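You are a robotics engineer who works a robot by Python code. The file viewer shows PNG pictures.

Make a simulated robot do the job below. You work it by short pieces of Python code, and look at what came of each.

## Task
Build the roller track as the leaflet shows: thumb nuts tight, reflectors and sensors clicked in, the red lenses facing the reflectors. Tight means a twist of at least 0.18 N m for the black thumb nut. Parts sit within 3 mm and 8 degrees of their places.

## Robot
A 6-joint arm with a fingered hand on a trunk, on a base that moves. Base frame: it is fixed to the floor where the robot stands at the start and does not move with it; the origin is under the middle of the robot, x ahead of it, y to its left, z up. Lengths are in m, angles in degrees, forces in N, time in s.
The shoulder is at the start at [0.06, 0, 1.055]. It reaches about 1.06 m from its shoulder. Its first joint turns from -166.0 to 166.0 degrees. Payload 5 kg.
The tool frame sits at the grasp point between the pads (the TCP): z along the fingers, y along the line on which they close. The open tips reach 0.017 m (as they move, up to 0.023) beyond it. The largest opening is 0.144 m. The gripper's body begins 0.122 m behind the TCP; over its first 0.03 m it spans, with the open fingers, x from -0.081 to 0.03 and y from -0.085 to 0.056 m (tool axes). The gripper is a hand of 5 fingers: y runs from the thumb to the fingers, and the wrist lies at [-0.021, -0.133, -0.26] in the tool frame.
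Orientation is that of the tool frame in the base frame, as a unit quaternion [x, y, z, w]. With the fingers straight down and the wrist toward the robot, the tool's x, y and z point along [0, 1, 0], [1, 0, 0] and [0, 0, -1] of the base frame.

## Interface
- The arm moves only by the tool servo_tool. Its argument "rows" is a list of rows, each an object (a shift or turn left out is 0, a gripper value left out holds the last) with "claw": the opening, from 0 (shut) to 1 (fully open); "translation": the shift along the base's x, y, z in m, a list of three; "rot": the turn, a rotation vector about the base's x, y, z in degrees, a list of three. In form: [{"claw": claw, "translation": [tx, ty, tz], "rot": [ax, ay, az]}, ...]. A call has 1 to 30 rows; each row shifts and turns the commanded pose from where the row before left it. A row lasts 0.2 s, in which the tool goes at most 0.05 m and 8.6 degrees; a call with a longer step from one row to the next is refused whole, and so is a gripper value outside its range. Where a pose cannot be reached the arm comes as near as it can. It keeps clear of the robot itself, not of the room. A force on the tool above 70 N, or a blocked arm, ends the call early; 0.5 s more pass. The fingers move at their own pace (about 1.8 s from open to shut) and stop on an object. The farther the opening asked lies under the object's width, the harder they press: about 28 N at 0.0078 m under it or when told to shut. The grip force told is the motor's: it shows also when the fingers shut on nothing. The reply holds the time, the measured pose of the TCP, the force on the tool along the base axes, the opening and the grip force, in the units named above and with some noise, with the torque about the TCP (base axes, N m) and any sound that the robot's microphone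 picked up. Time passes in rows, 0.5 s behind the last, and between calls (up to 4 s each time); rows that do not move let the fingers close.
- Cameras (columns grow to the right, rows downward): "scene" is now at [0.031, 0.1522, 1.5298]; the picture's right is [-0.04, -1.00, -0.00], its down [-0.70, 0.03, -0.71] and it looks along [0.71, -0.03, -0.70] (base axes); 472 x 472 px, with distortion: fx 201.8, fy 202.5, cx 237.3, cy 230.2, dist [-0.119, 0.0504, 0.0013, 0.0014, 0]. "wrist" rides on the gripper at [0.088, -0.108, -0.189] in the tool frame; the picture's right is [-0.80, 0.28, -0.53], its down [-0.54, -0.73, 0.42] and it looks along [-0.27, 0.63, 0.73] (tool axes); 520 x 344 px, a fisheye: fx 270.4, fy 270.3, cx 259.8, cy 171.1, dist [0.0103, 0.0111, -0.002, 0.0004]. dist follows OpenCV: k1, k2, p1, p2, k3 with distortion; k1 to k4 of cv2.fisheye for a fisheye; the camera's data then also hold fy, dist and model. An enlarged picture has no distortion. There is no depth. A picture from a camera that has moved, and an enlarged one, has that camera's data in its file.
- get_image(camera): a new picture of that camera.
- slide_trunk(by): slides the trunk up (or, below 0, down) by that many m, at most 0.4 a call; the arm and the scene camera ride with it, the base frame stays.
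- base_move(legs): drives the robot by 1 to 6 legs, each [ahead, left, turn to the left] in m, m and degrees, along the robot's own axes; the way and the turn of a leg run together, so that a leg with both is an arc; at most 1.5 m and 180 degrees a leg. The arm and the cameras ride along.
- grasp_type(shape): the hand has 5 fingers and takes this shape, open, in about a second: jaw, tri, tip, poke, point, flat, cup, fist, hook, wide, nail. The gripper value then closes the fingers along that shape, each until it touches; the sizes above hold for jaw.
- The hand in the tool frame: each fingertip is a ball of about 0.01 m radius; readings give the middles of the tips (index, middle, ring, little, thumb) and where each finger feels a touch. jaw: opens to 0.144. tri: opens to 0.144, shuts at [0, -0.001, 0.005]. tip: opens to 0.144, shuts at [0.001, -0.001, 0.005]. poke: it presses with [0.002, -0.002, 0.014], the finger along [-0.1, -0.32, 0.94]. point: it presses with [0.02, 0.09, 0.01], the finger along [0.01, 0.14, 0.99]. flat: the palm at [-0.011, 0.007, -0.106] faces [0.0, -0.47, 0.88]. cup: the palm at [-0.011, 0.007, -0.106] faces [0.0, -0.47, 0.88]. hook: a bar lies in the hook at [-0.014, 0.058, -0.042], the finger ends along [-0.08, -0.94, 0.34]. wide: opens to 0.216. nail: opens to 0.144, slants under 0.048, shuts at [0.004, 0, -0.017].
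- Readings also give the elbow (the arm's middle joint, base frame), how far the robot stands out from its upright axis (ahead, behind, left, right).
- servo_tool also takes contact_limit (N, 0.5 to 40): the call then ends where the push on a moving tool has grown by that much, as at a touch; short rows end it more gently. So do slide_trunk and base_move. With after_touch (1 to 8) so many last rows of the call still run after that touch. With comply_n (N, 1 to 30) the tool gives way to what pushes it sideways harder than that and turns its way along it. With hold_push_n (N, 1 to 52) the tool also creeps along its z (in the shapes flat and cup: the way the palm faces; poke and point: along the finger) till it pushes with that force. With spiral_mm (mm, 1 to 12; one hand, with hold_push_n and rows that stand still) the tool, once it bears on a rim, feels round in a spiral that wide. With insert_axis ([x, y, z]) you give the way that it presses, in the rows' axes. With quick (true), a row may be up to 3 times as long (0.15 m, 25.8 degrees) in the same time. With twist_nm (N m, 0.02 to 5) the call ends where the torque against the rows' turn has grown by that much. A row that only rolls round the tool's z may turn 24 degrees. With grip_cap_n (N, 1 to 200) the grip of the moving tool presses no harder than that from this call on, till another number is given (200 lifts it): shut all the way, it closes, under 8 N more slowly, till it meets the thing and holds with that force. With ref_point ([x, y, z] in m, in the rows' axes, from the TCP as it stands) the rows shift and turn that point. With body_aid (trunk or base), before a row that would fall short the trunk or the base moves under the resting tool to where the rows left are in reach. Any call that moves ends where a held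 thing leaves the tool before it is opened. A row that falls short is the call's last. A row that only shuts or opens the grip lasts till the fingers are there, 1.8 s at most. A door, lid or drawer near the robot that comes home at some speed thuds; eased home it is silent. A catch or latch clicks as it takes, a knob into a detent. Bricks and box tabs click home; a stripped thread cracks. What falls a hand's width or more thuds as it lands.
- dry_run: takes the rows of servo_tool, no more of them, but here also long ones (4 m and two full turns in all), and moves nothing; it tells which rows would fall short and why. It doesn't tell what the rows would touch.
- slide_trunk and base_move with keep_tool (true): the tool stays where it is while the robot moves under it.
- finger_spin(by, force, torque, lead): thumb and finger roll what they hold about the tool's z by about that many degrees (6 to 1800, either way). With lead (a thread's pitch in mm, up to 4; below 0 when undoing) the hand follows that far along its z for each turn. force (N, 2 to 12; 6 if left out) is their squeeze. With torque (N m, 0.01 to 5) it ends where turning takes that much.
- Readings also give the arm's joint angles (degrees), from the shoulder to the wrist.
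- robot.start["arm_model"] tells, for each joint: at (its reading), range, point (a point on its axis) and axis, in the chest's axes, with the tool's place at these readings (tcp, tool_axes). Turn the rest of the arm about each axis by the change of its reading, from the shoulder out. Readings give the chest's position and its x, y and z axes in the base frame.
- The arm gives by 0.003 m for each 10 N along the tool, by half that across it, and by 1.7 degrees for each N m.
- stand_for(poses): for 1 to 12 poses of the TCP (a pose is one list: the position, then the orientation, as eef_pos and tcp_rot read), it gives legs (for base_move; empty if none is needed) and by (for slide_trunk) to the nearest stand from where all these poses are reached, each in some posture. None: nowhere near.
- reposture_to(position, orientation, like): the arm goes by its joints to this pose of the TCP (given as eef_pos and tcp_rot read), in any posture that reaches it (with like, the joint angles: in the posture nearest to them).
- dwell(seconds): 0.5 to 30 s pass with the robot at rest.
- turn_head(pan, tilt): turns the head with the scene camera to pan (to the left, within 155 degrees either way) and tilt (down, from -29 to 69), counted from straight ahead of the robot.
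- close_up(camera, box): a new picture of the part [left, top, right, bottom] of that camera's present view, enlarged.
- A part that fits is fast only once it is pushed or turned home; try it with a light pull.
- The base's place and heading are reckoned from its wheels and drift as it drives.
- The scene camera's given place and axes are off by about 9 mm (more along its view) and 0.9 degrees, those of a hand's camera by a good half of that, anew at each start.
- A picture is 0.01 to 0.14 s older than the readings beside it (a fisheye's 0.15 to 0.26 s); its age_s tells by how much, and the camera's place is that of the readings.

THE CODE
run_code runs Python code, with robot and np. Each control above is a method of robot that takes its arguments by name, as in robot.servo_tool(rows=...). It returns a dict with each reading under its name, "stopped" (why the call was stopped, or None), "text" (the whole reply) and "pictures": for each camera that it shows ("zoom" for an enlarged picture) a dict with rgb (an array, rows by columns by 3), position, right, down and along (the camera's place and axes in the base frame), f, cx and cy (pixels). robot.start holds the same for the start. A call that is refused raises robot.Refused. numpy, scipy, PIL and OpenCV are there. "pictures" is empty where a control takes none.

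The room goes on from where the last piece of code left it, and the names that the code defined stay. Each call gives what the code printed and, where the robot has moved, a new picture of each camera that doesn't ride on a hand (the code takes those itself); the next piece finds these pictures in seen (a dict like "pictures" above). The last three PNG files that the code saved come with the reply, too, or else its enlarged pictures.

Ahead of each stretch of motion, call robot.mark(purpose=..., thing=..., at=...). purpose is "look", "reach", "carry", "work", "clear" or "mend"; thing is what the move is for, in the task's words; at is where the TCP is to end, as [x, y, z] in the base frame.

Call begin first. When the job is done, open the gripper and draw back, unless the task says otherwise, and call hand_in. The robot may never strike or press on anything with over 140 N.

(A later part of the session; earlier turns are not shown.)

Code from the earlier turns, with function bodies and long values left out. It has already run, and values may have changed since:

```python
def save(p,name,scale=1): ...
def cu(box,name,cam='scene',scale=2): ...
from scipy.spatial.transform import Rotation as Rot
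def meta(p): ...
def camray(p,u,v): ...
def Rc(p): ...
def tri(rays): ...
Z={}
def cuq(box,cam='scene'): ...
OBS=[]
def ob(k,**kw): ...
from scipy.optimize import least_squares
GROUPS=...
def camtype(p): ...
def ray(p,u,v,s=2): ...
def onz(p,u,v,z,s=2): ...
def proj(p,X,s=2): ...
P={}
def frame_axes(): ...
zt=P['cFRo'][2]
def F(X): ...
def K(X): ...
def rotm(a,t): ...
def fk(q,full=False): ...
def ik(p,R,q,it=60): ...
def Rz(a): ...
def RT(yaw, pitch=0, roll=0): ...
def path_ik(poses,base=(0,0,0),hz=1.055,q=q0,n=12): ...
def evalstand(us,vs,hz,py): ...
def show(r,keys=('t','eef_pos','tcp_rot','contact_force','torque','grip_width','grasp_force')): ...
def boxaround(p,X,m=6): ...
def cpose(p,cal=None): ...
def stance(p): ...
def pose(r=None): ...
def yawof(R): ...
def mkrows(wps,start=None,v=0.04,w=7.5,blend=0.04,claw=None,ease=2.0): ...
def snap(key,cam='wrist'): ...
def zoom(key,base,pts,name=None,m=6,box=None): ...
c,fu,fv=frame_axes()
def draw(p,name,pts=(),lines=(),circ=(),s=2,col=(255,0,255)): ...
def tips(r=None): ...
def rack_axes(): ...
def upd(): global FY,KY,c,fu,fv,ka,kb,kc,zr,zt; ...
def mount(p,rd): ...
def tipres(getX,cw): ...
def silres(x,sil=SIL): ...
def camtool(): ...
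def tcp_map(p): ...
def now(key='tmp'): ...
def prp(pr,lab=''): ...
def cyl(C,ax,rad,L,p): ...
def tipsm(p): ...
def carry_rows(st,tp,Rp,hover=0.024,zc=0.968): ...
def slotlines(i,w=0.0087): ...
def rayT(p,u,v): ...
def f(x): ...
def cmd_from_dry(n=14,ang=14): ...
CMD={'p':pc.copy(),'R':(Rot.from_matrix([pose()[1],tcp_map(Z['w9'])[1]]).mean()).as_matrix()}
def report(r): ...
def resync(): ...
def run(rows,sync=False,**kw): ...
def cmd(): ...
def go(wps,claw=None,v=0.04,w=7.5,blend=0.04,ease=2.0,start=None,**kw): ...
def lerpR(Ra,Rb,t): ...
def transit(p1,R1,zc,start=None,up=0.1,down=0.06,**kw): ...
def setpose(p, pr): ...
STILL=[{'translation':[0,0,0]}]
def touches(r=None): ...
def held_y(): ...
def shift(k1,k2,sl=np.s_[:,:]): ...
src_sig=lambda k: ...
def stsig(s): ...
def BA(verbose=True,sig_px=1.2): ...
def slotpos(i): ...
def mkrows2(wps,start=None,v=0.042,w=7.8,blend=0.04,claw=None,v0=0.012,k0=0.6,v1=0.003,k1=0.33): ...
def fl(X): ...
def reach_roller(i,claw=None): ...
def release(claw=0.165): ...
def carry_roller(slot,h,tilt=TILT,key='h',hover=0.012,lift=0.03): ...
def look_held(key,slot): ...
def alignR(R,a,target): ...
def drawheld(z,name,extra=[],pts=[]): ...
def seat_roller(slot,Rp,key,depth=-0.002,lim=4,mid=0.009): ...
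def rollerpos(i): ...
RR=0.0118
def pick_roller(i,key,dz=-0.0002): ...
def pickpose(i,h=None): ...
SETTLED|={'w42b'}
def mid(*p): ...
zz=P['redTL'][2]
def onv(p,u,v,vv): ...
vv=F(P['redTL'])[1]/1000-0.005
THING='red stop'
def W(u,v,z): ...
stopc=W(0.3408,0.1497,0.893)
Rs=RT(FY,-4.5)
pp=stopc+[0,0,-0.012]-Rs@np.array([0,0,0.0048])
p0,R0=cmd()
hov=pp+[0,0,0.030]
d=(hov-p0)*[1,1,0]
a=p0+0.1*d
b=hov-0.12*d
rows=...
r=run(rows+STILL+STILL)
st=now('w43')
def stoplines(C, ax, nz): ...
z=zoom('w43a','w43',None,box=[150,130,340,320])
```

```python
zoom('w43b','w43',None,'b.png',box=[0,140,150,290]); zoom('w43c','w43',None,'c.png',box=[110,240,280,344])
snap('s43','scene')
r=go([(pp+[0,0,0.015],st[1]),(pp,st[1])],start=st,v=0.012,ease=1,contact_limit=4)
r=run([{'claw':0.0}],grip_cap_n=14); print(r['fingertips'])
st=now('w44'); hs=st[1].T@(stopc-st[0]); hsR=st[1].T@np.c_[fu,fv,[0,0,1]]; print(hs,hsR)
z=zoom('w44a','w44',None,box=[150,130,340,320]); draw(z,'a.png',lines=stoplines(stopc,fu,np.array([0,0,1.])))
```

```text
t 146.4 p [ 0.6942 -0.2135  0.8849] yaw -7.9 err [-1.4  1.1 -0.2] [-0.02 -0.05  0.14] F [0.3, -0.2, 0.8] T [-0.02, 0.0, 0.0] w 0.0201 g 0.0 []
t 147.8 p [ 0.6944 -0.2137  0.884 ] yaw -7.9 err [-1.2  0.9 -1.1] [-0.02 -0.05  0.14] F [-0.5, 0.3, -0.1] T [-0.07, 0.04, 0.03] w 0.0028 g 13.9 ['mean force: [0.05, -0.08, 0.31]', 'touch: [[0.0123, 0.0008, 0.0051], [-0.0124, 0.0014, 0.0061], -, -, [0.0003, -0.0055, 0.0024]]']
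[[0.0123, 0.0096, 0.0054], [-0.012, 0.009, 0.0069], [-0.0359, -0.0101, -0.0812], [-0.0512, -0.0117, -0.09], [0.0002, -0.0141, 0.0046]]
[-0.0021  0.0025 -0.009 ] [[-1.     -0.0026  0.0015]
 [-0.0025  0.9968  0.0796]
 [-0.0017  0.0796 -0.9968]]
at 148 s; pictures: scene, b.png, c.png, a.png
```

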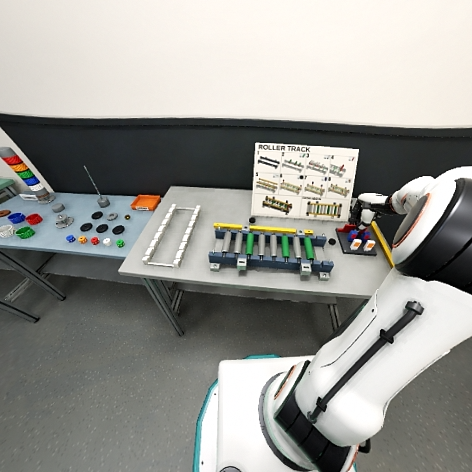

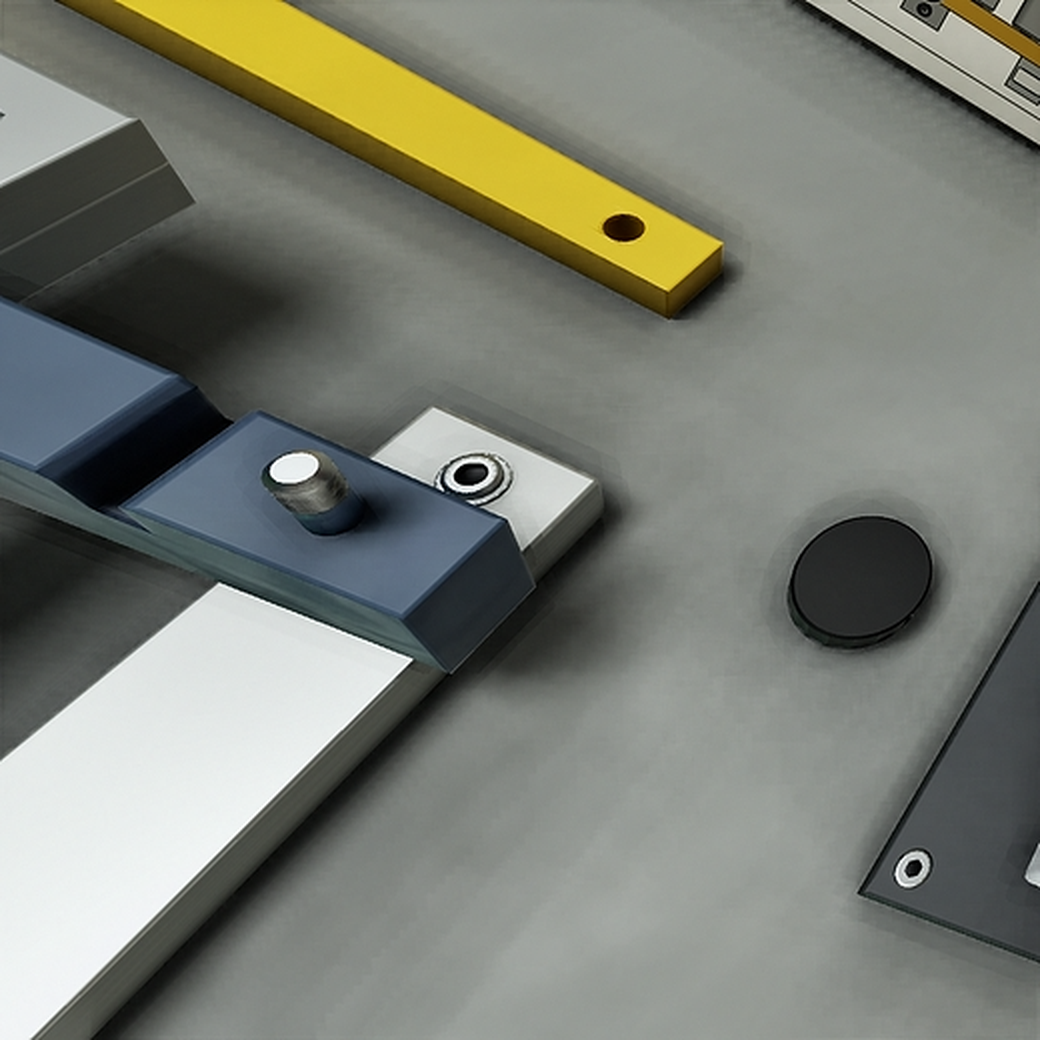

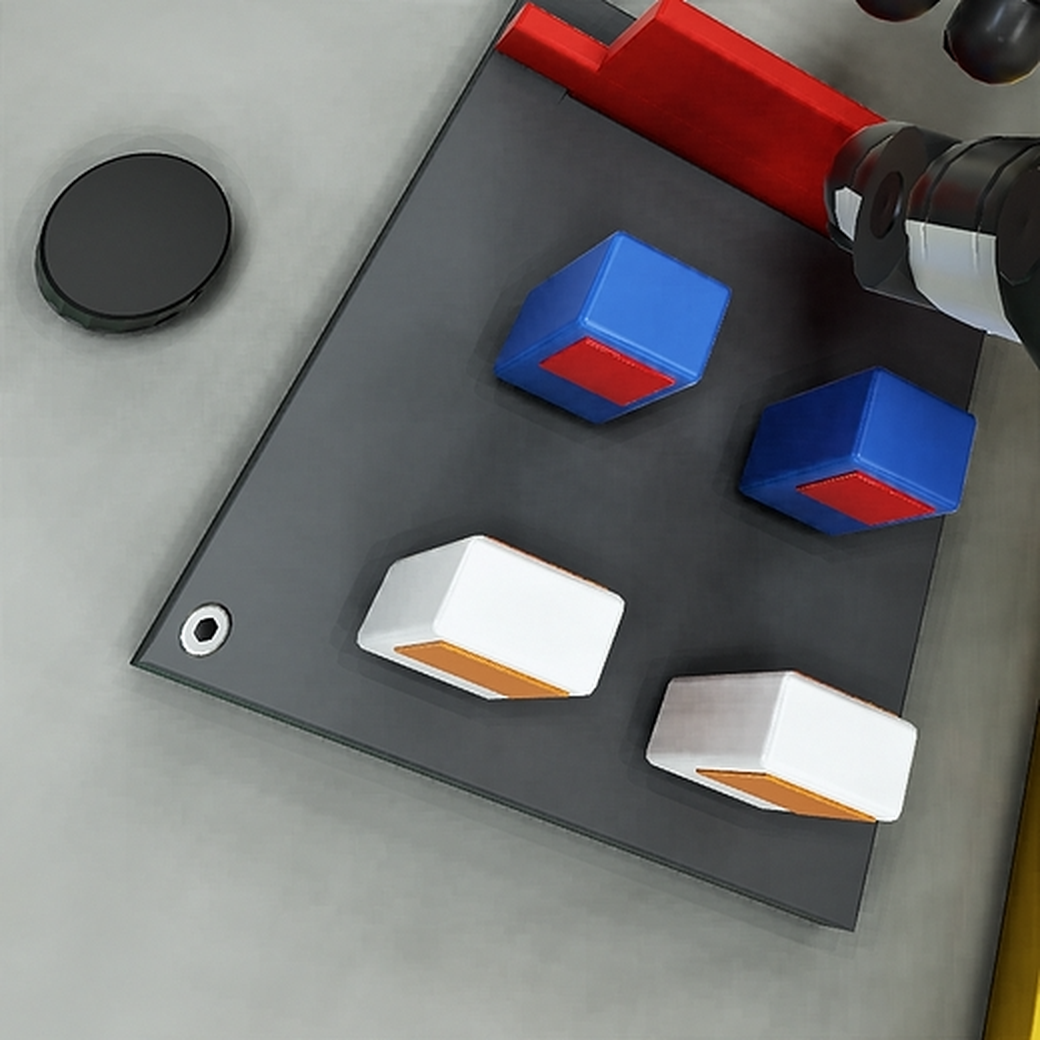

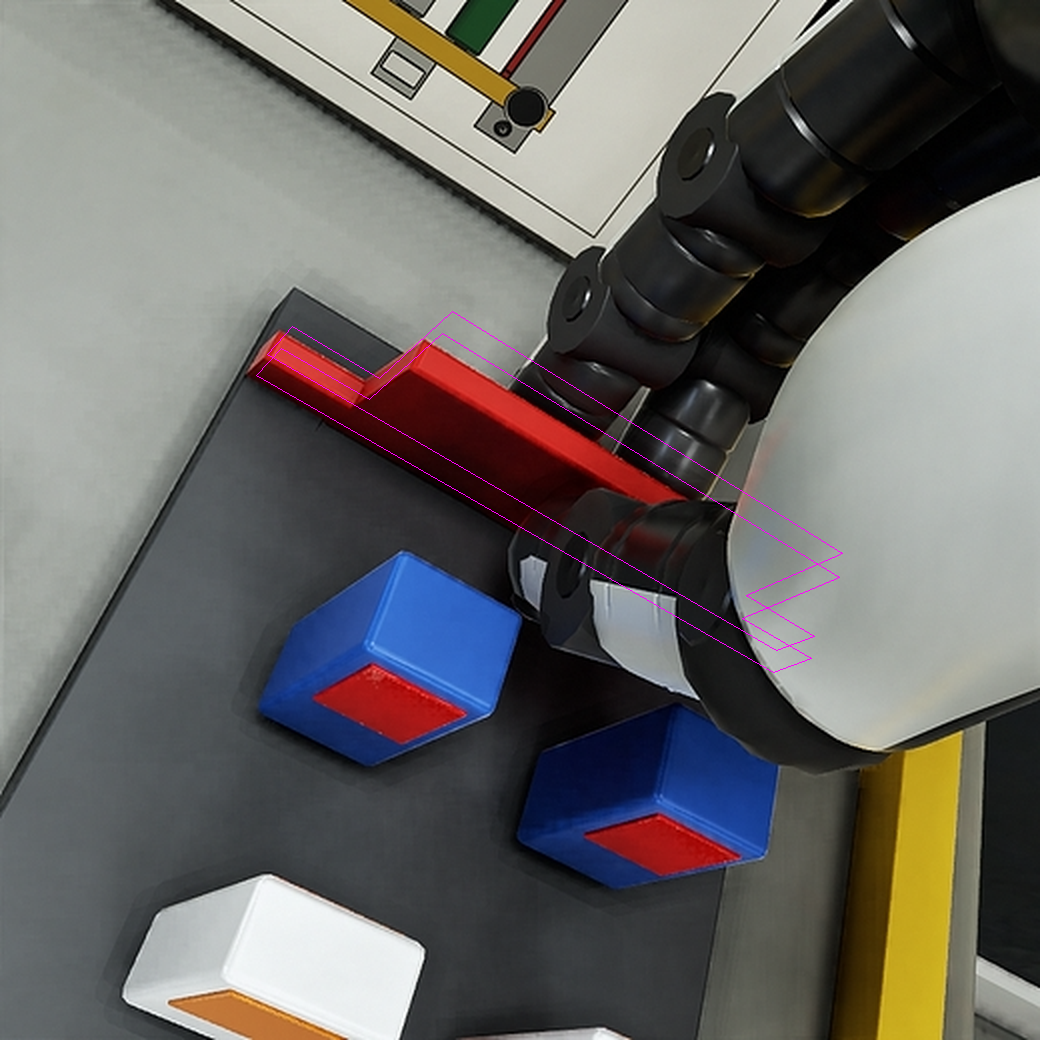

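```python
stopT=W(0.162,0,zt-0.0132+0.0414)
robot.mark(purpose='carry',thing=THING,at=fl(stopT+[0,0,-0.008]))
r=go([(CMD['p']+[0,0,0.03]+0.002*fv,None)],v=0.008,ease=1,contact_limit=8); print(r['fingertips'])
st=now('w45')
def drawstop(z,name,st,extra=[],pts=[]): draw(z,name,lines=stoplines(st[0]+st[1]@hs,st[1]@hsR[:,0],st[1]@hsR[:,2])+extra,pts=pts)
z=zoom('w45a','w45',None,box=[170,170,290,290]); drawstop(z,'a.png',st)
snap('s45','scene'); z=zoom('s45a','s45',[stopc+0.07*fu,stopc-0.07*fu+[0,0,0.05],stopc+[0,0,-0.04]],m=4); drawstop(z,'b.png',st,pts=['senL','refL','trayscrew'])
```

```text
t 149.6 p [ 0.6979 -0.2163  0.9152] yaw -7.9 err [ 0.3 -1.5  0.1] [-0.02 -0.05  0.14] F [-0.1, -1.1, 0.0] T [0.01, 0.0, -0.01] w 0.0015 g 13.9 ['touch: [[0.0115, 0.0027, 0.0043], [-0.0136, 0.0009, 0.0057], -, -, [0.0002, -0.0053, 0.0043]]']
[[0.0123, 0.0096, 0.0054], [-0.012, 0.0085, 0.0056], [-0.0357, -0.0071, -0.0931], [-0.0516, -0.0084, -0.1001], [-0.0001, -0.0129, 0.0039]]
at 150 s; pictures: scene, a.png, b.png
```

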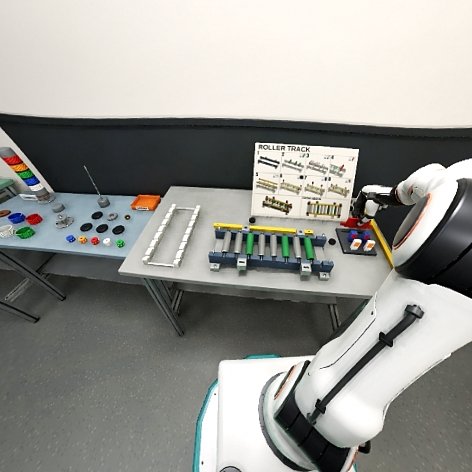

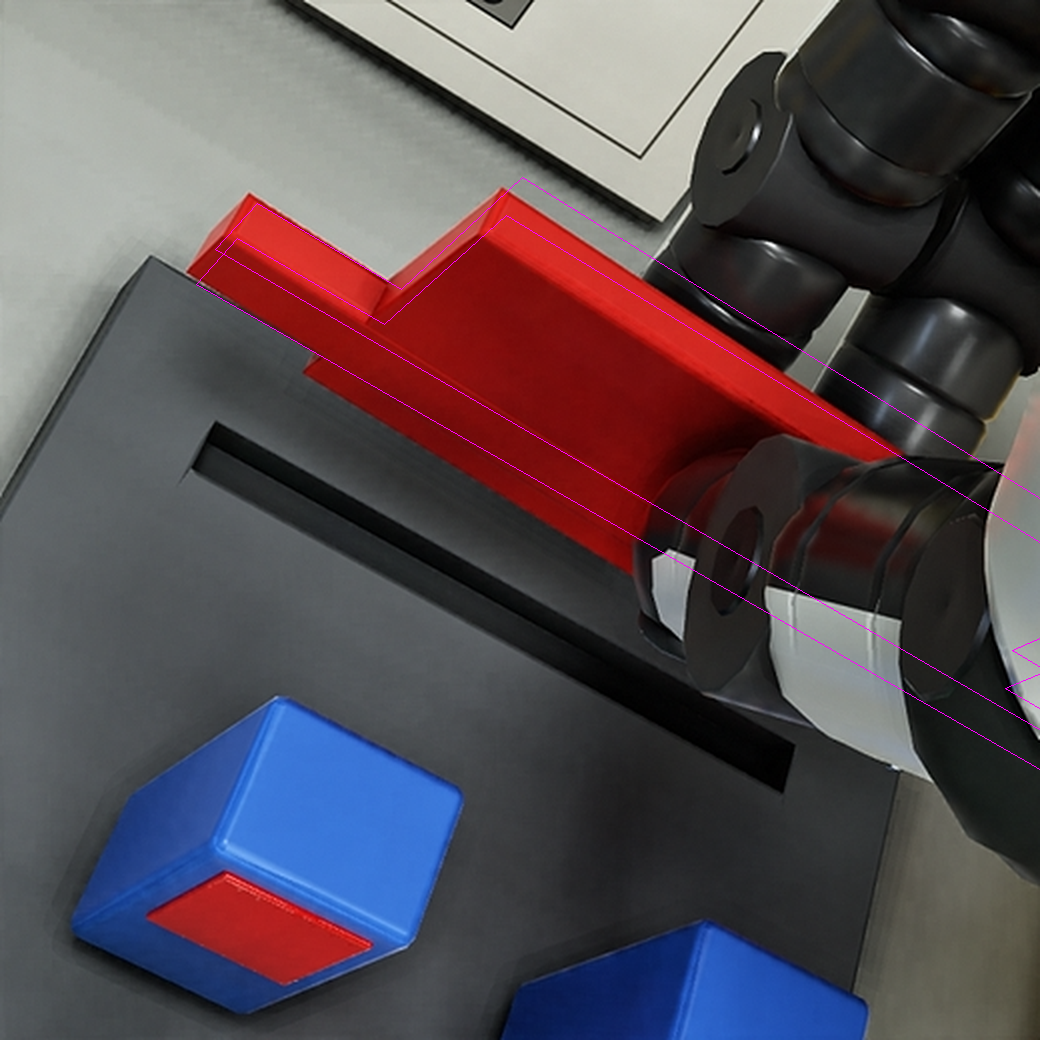

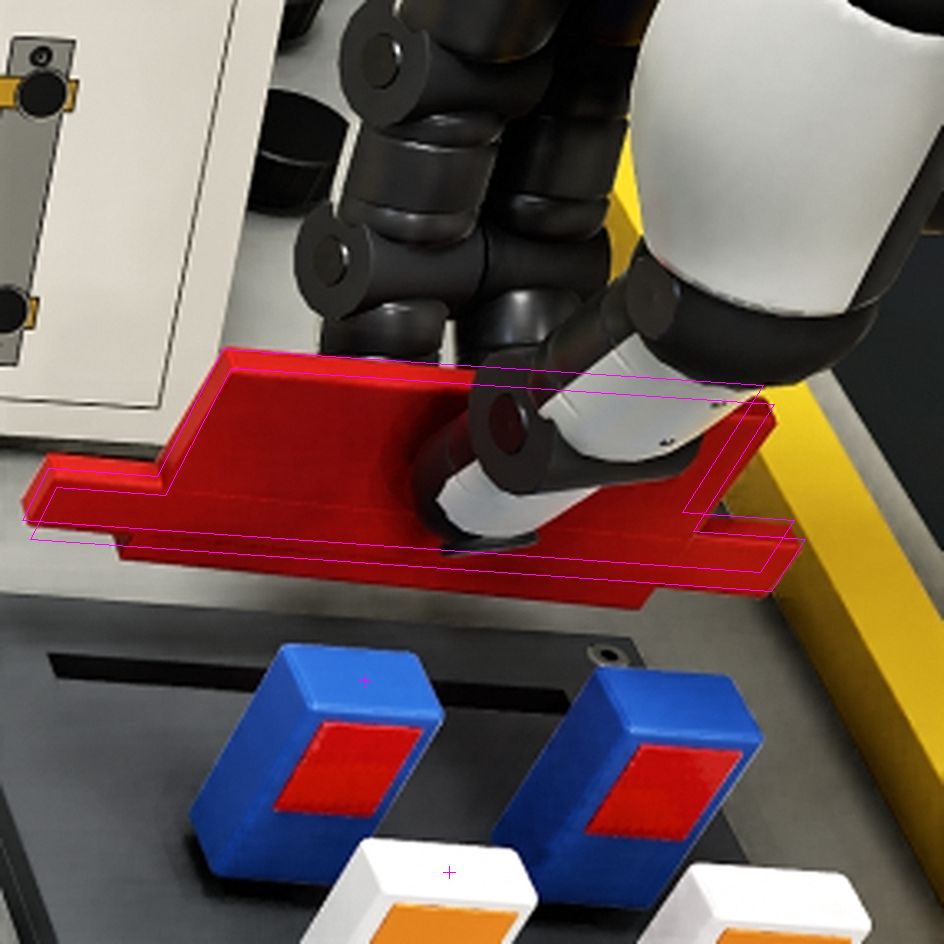

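```python
def projT(p,X):
    t,Rm=camtool(); Xc=(np.atleast_2d(X)-t)@Rm
    uv=np.c_[Xc[:,0]/Xc[:,2]*p['f']+p['cx'],Xc[:,1]/Xc[:,2]*p['f']+p['cy']]; return (uv+.5)*2-.5
def fitheld(h0,R0,wobs,sobs=(),st=None,prior=None,soff=3.0,sigp=0.004,sigr=0.15):
    # obs: (key, model point or (pointA,pointB), u, v)
    def one(uvf,m,u,v,T):
        if isinstance(m,tuple) and len(m)==2:
            a,b=uvf(np.array([T(m[0]),T(m[1])])); n=np.array([b[1]-a[1],a[0]-b[0]]); return [(np.array([u,v])-a)@n/np.linalg.norm(n)]
        return list(uvf(T(m)[None])[0]-[u,v])
    def f(x):
        h=h0+x[:3]; R=Rot.from_rotvec(x[3:6]).as_matrix()@R0; T=lambda m:h+R@(np.array(m,float)/1000); out=[]
        for k,m,u,v in wobs: out+=[e/2.0 for e in one(lambda X:projT(Z[k],X),m,u,v,T)]
        for k,m,u,v in sobs: out+=[e/2.5 for e in one(lambda X:proj(Z[k],st[0]+X@st[1].T)+x[6:8]*1000,m,u,v,T)]
        out+=list(x[:3]/sigp)+list(x[3:6]/sigr)+list(x[6:8]*1000/soff)
        if prior: out+=list(prior(h,R))
        return np.array(out)
    s=least_squares(f,np.zeros(8),x_scale=0.001,loss='soft_l1',f_scale=2); sd=np.sqrt(np.diag(np.linalg.inv(s.jac.T@s.jac)))
    print('res',np.round(s.fun,1)); print('dx',s.x[:3]*1000,'drot',np.degrees(s.x[3:6]),'off',s.x[6:]*1000,'sd',sd[:3]*1000,np.degrees(sd[3:6]))
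    return h0+s.x[:3],Rot.from_rotvec(s.x[3:6]).as_matrix()@R0
t2=2.7
wo=[('w45a',m,u,v) for m,(u,v) in [([-44,t2,0],(502,188)),([-44,-t2,0],(483,233)),([-62.5,t2,-29],(249,193)),([-62.5,-t2,-29],(233,234)),([-62.5,-t2,-41.4],(187,272)),([-44,-t2,-29],(366,319)),([-44,t2,-29],(387,279)),([-44,-t2,-49.4],(303,374)),(([-44,t2,0],[44,t2,0]),(890,451))]]
so=[('s45a',m,u,v) for m,(u,v) in [([-44,t2,0],(225,347)),([-44,-t2,0],(235,368)),([44,t2,0],(765,397)),([44,-t2,0],(777,420)),([-62.5,t2,-29],(50,453)),([-62.5,-t2,-41.4],(29,526)),([62.5,-t2,-29],(803,546)),([62.5,-t2,-41.4],(771,597)),([-44,-t2,-49.4],(121,558)),([44,-t2,-49.4],(640,609))]]
def pr(h,R): # the pinch's middle lies in the plate
    return [((np.array([0,-0.0019,0.005])-h)@R[:,1])/0.0006]
hs,hsR=fitheld(hs,hsR,wo,so,st,pr); print(hs,hsR)
drawstop(Z['w45a'],'a.png',st); drawstop(Z['s45a'],'b.png',st)
```

```text
res [ 0.6  1.3 -0.7 -0.3 -0.3 -0.2 -4.1 -1.4  0.3 -1.6  1.6  1.3  1.6  1.7 -0.7  0.6 -2.5  0.6  0.1 -0.5  0.7  2.4 -0.1  1.6 -0.1 -1.3  0.1 -1.4 -1.1  1.6  0.1
 -0.5 -1.3 -2.1  2.3 -1.7  1.7  0.3 -1.   0.2 -0.6  0.   0.2  2.7 -4.3 -1.2]
dx [ 1.331  -3.869   0.7782] drot [-5.0463  0.2176  1.7437] off [  7.9652 -12.7746] sd [0.203  0.5269 0.8896] [0.3199 0.1778 0.217 ]
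[-0.0007 -0.0013 -0.0082] [[-0.9995 -0.0328 -0.0034]
 [-0.0328  0.9994 -0.0085]
 [ 0.0036 -0.0084 -1.    ]]
at 150 s; pictures: a.png, b.png
```

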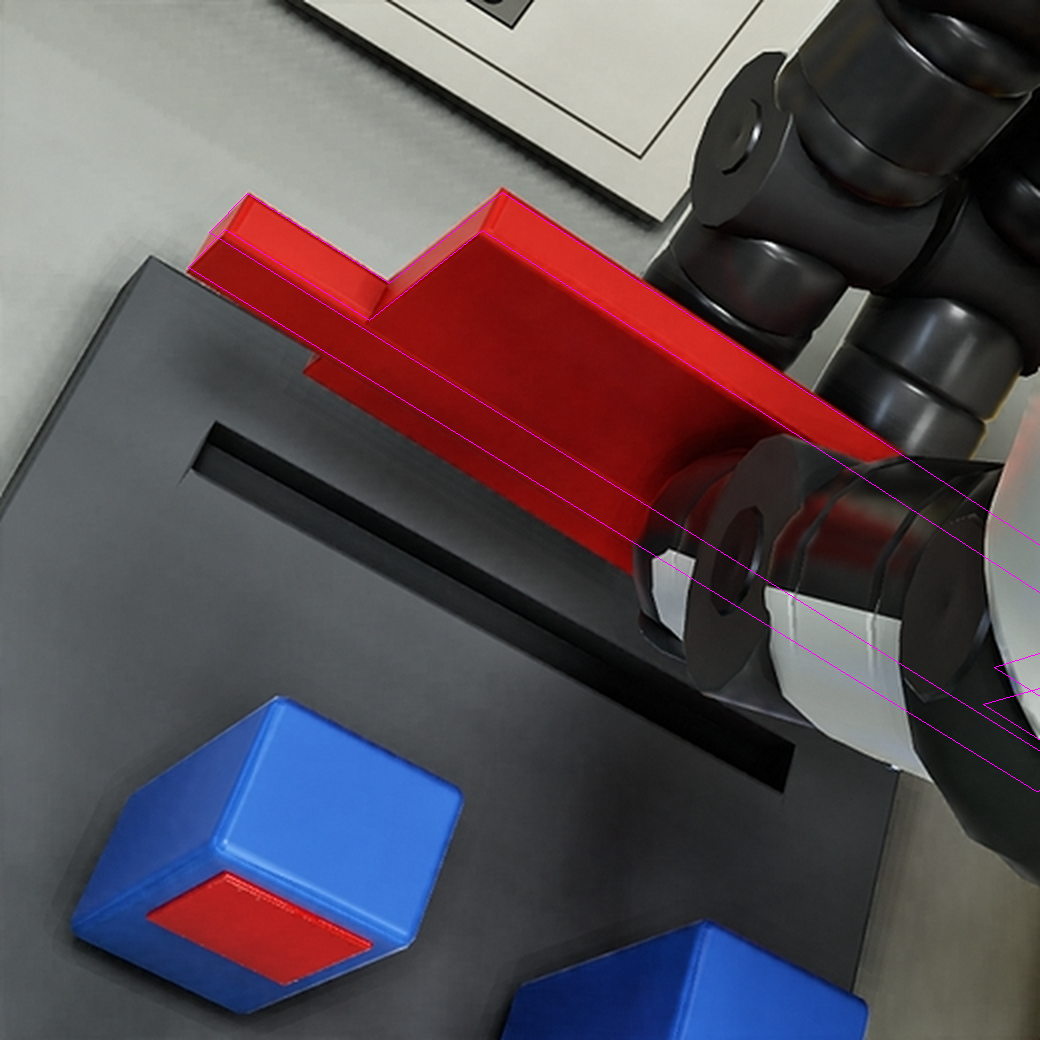

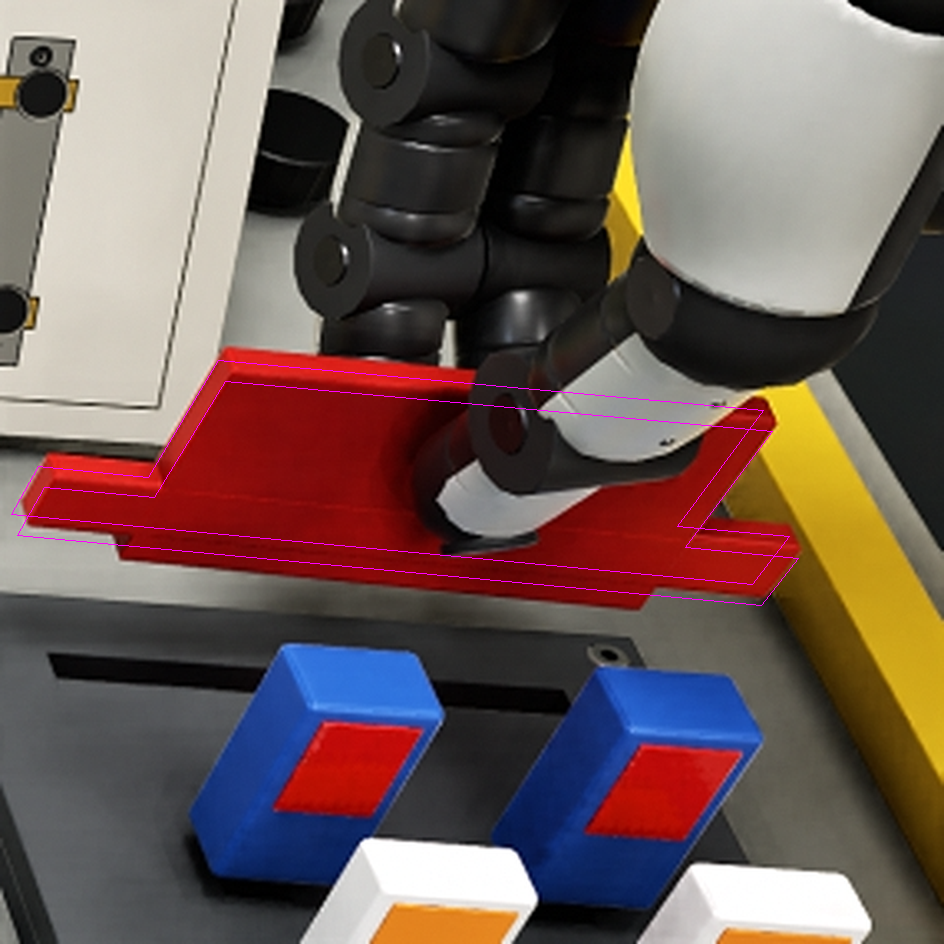

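```python
Robj=np.c_[-fv,fu,[0,0,1]]   # the stop's axes when placed
def toolfor(X,Robj,h,hR): R=Robj@hR.T; return X-R@h,R
tp,Rp=toolfor(stopT,Robj,hs,hsR); prp((tp,Rp))
p0,R0=cmd(); hov=tp+[0,0,0.023]; d=(hov-p0)*[1,1,0]
a=p0+0.1*d; a[2]=0.985; b=hov-0.03*d; b[2]=0.985
rows=mkrows2([(p0+[0,0,0.04],R0),(a,lerpR(R0,Rp,0.1)),(b,Rp),(hov+[0,0,0.02],Rp),(hov,Rp)],blend=[0.015,0.04,0.02,0.01])
print(robot.dry_run(rows=rows)['text'][:60])
r=run(rows+STILL+STILL)
st=now('w46')
def stopslots(w=0.0065):
    return [[W(0.162+a*w/2,sg*b,zt) for a,b in [(-1,0.0483),(1,0.0483),(1,0.0642),(-1,0.0642),(-1,0.0483)]] for sg in(1,-1)]
z=zoom('w46a','w46',None,box=[150,160,290,300]); drawstop(z,'a.png',st,stopslots(),pts=['studBR','sockBR'])
snap('s46','scene'); z=zoom('s46a','s46',[W(0.162,-0.07,zt-0.02),W(0.162,0.065,zt+0.03),'sockFR','studFR'],m=3); drawstop(z,'b.png',st,stopslots(),pts=['studFR','sockFR','cFRo'])
```

```text
[ 0.574  -0.0181  0.9202] yaw -96.14 zax [-0.0024  0.0088 -1.    ]
every row is in reach
fingertips at the last pose, as now be
t 154.9 p [ 0.5745 -0.0181  0.9427] yaw -95.7 err [ 0.5  0.  -0.5] [ 0.08 -0.06  0.4 ] F [0.3, 0.6, -0.2] T [0.0, -0.02, 0.02] w 0.0014 g 13.9 ['mean force: [0.0, 0.23, -0.53]', 'touch: [[0.0121, 0.0023, 0.0048], [-0.0113, 0.0012, 0.0064], -, -, [0.0006, -0.0054, 0.0041]]']
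at 155 s; pictures: scene, a.png, b.png
```

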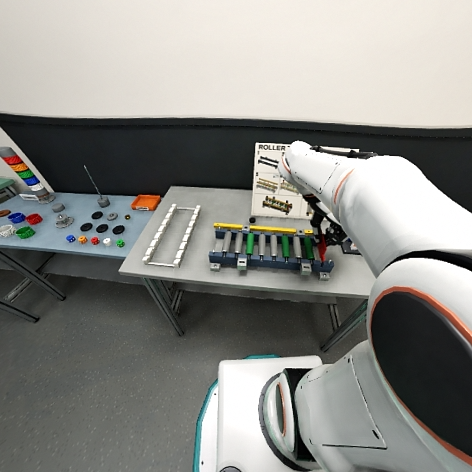

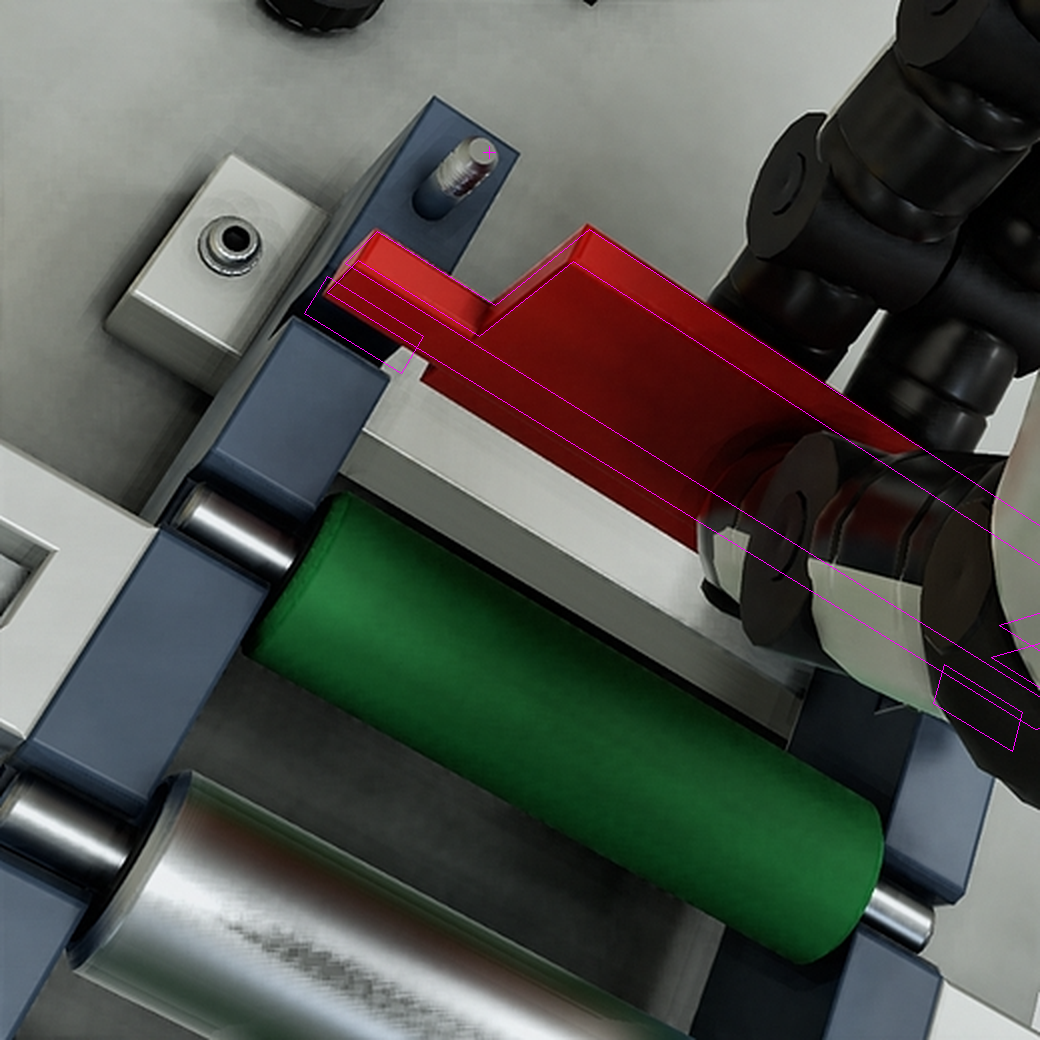

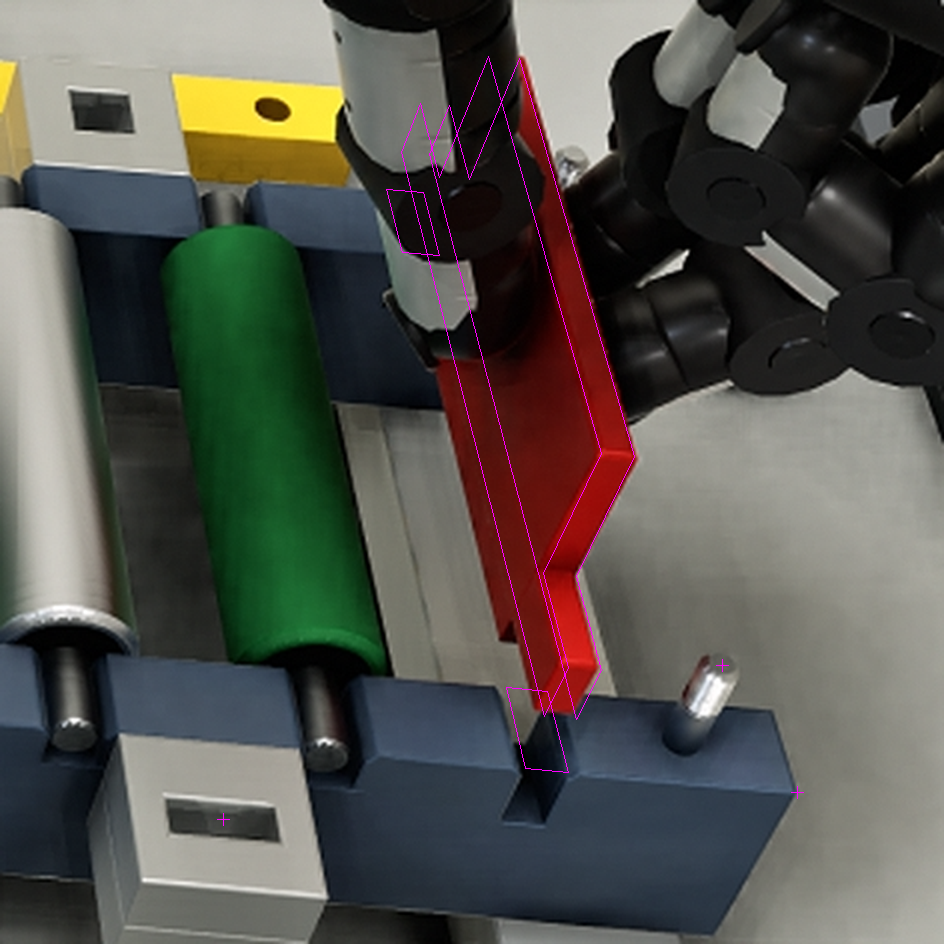

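```python
def objerr(st,h,hR,X,Robj,pts):
    return [np.round(F(st[0]+st[1]@(h+hR@(np.array(m)/1000)))-F(X+Robj@(np.array(m)/1000)),1) for m in pts]
tabs=[[-56,0,-41.4],[56,0,-41.4]]
print(objerr(st,hs,hsR,stopT,Robj,tabs))
r=go([(tp+[0,0,0.0155],Rp)],start=st,v=0.004,ease=0.5); st=now(); e=objerr(st,hs,hsR,stopT,Robj,tabs); print(e)
g=0.7; tq=tp+(1-g)*(st[0]-tp)*[1,1,0]; Rq=lerpR(st[1],Rp,g)
r=go([(tq+[0,0,0.0135],Rq),(tq+[0,0,-0.002],Rq)],start=st,v=0.003,blend=0.001,ease=0.3,contact_limit=5)
st=now('w47'); print(objerr(st,hs,hsR,stopT,Robj,tabs))
z=zoom('w47a','w47',None,box=[150,160,290,300]); drawstop(z,'a.png',st,stopslots(),pts=['studBR','sockBR'])
snap('s47','scene'); z=zoom('s47a','s47',[W(0.162,-0.07,zt-0.02),W(0.162,0.065,zt+0.03),'sockFR','studFR'],'b.png',m=3)
```

```text
[array([-0.8,  1.5, 22.8]), array([-0.1,  1.5, 22.6])]
t 155.9 p [ 0.5729 -0.0184  0.9349] yaw -96.3 err [ 0.4 -0.  -1.1] [ 0.14 -0.15  0.18] F [0.1, -0.4, -0.8] T [0.03, 0.0, -0.02] w 0.0011 g 14.0 ['touch: [[0.0124, 0.0024, 0.006], [-0.0128, 0.0009, 0.0046], -, -, [-0.0001, -0.0049, 0.0038]]']
[array([ 2.3, -0.4, 14. ]), array([ 1.9, -0.4, 13.9])]
t 157.7 p [ 0.5733 -0.0162  0.928 ] yaw -96.1 err [0.2 0.5 0.7] [0.25 0.18 0.28] F [0.2, -0.1, 1.8] T [0.0, 0.1, 0.03] w 0.0023 g 13.5 ['touch: [[0.013, 0.0018, 0.0051], [-0.0128, -0.0007, 0.0056], -, -, [-0.0007, -0.0058, 0.0037]]', "stopped in row 6: the force on the tool changed by as much as was asked; the commanded pose now lies on the row's line, as far along as the tool got"]
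[array([-0.7,  0.8,  7.7]), array([-1.1,  0.8,  8. ])]
at 158 s; pictures: scene, a.png, b.png
```

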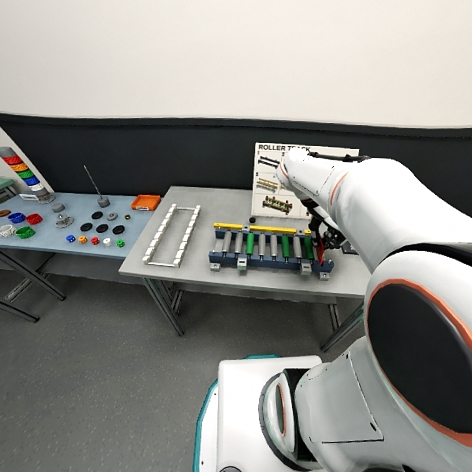

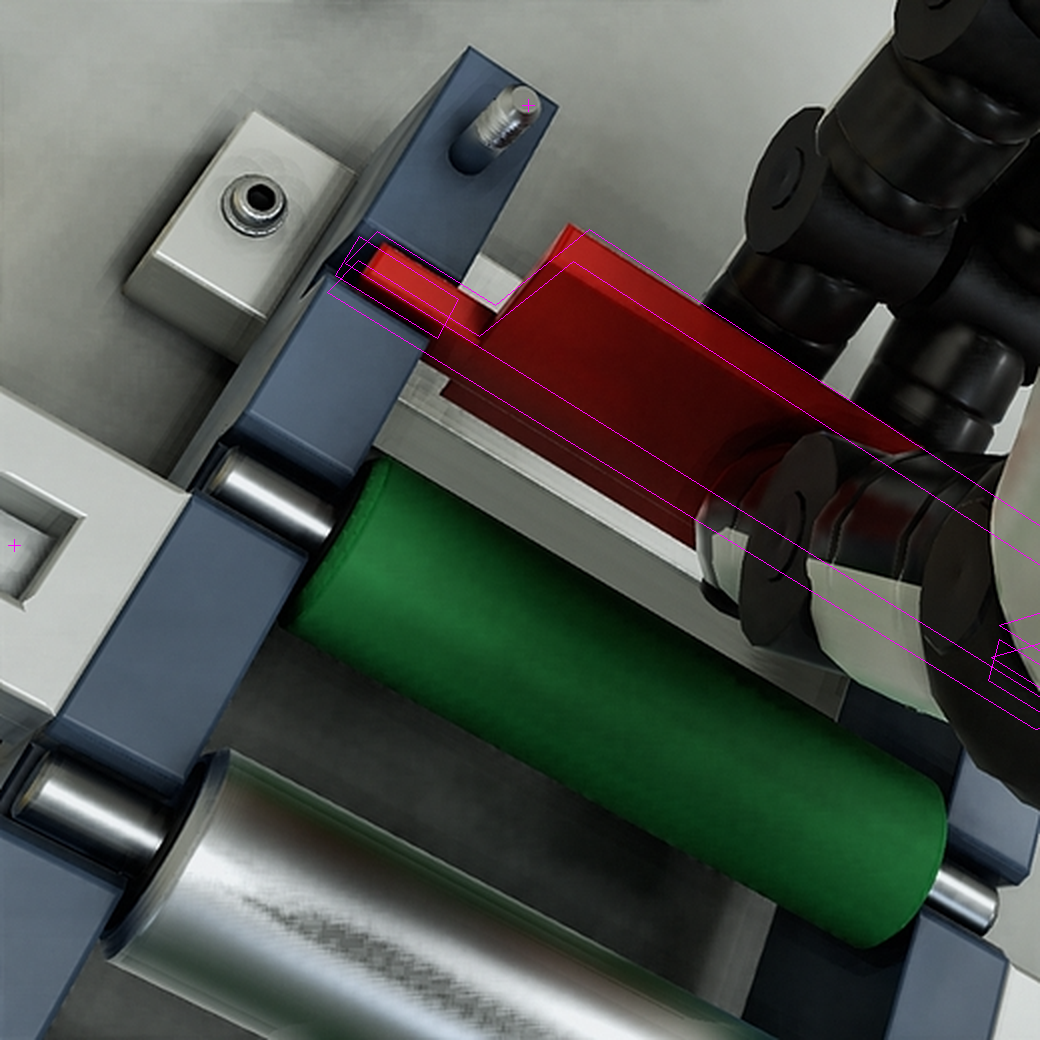

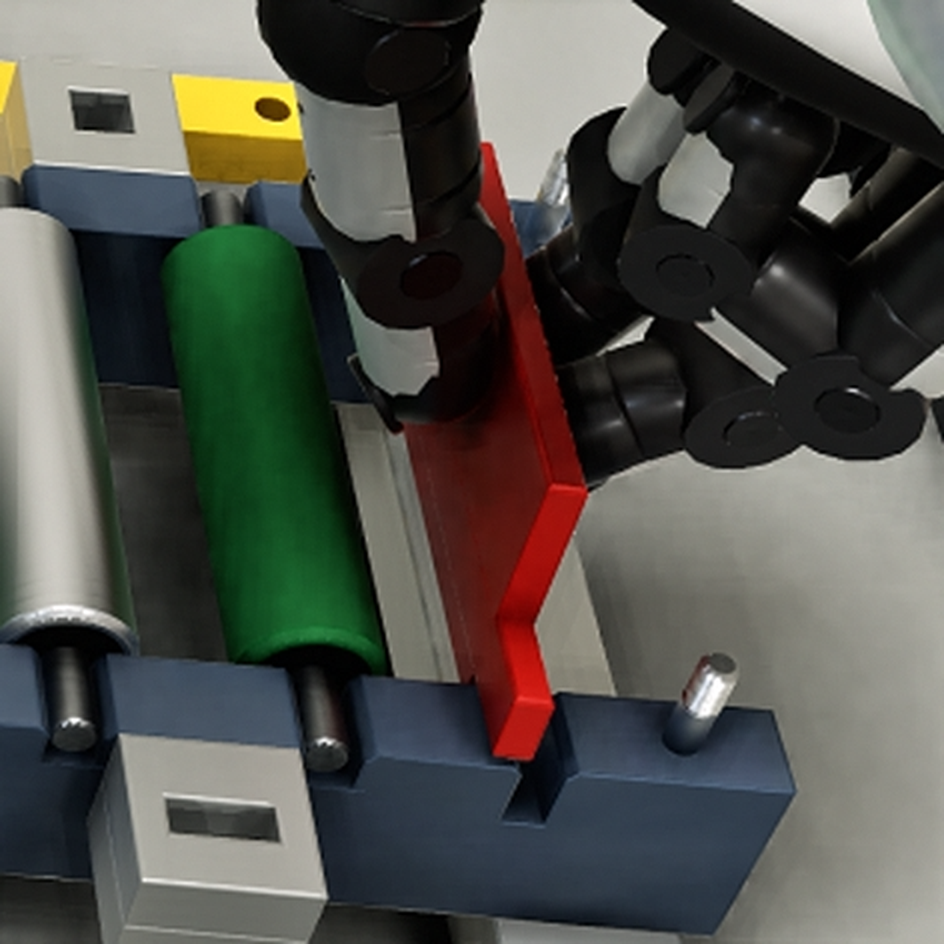

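```python
wo=[('w47a',m,u,v) for m,(u,v) in [([-44,t2,0],(571,223)),([-44,-t2,0],(555,262)),([-62.5,t2,-29],(386,242)),([-62.5,-t2,-29],(370,272)),([-44,-t2,-29],(478,346)),([-44,t2,-29],(495,314)),([-44,-t2,-49.4],(440,394)),(([-44,t2,0],[44,t2,0]),(915,451))]]
so=[('s47a',m,u,v) for m,(u,v) in [([44,t2,0],(588,489)),([44,-t2,0],(551,485)),([-44,t2,0],(494,143)),([62.5,-t2,-29],(515,698)),([62.5,t2,-29],(554,701)),([62.5,-t2,-41.4],(492,756)),([62.5,t2,-41.4],(531,759)),([44,-t2,-29],(497,620)),([44,t2,-29],(535,624))]]
hs2,hsR2=fitheld(hs,hsR,wo,so,st,pr); print(objerr(st,hs2,hsR2,stopT,Robj,tabs+[[0,0,0]]))
print(proj(Z['s47a'],P['studFR']),proj(Z['s47a'],P['cFRo']),[F(onz(Z['s47a'],u,v,zt)) for u,v in [(492,756),(531,759),(508,765),(580,773)]])
```

```text
res [ 0.2  1.7 -1.8 -1.5 -0.5 -0.5 -3.1 -0.5  1.8 -0.3  2.9  0.3 -0.1  1.6 -1.  -1.  -0.1 -0.7 -0.3  1.1 -0.7  0.6  1.3 -0.5  2.   1.1  0.1 -0.2  0.8  0.4 -1.
 -0.7 -0.8  0.4 -0.2  0.1  0.  -0.7  0.4  0.1 -0.7  0.1]
dx [ 1.5821 -0.6565  0.3149] drot [ 0.3582 -6.3945  3.572 ] off [ 0.3283 -2.0886] sd [0.1699 0.3396 0.5455] [0.337  0.2672 0.2087]
[array([ 1.7, -2.8,  1.4]), array([-5.5, -1.8, 14.2]), array([-1.6,  2.5,  7.5])]
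[722.9219 665.3274] [797.444  792.3089] [array([153.8572, -62.2773,   0.    ]), array([159.8704, -62.206 ,   0.    ]), array([156.037 , -63.7861,   0.    ]), array([167.0105, -64.1385,   0.    ])]
at 158 s; pictures: none, as the robot has not moved
```

```python
hs,hsR=hs2,hsR2
robot.mark(purpose='mend',thing=THING,at=fl(tp))
def about(st,piv,Q,dp=(0,0,0)): return piv+Q@(st[0]-piv)+np.array(dp),Q@st[1]
piv=st[0]+st[1]@(hs+hsR@np.array([-0.056,0,-0.0414]))
r=go([about(st,piv,Rz(2.3),[0,0,0.0008])],start=st,v=0.002,w=0.8,ease=0.5,contact_limit=6)
st=now('w48'); print(objerr(st,hs,hsR,stopT,Robj,tabs))
z=zoom('w48a','w48',None,box=[150,160,290,300]); drawstop(z,'a.png',st,stopslots(),pts=['studBR','sockBR'])
snap('s48','scene'); z=zoom('s48a','s48',[W(0.162,-0.07,zt-0.02),W(0.162,0.065,zt+0.03),'sockFR','studFR'],'b.png',m=3)
```

```text
t 158.9 p [ 0.5723 -0.0192  0.9284] yaw -93.8 err [-0.5 -0.4  0.3] [ 0.35 -0.17  0.27] F [0.4, 0.2, -1.4] T [0.01, -0.01, 0.0] w 0.0021 g 14.0 ['touch: [[0.0124, 0.0019, 0.0049], [-0.0121, -0.0003, 0.0047], -, -, [-0.0002, -0.0051, 0.0039]]']
[array([ 2.2, -5.9,  1.1]), array([ 0. , -5.1, 13.7])]
at 159 s; pictures: scene, a.png, b.png
```

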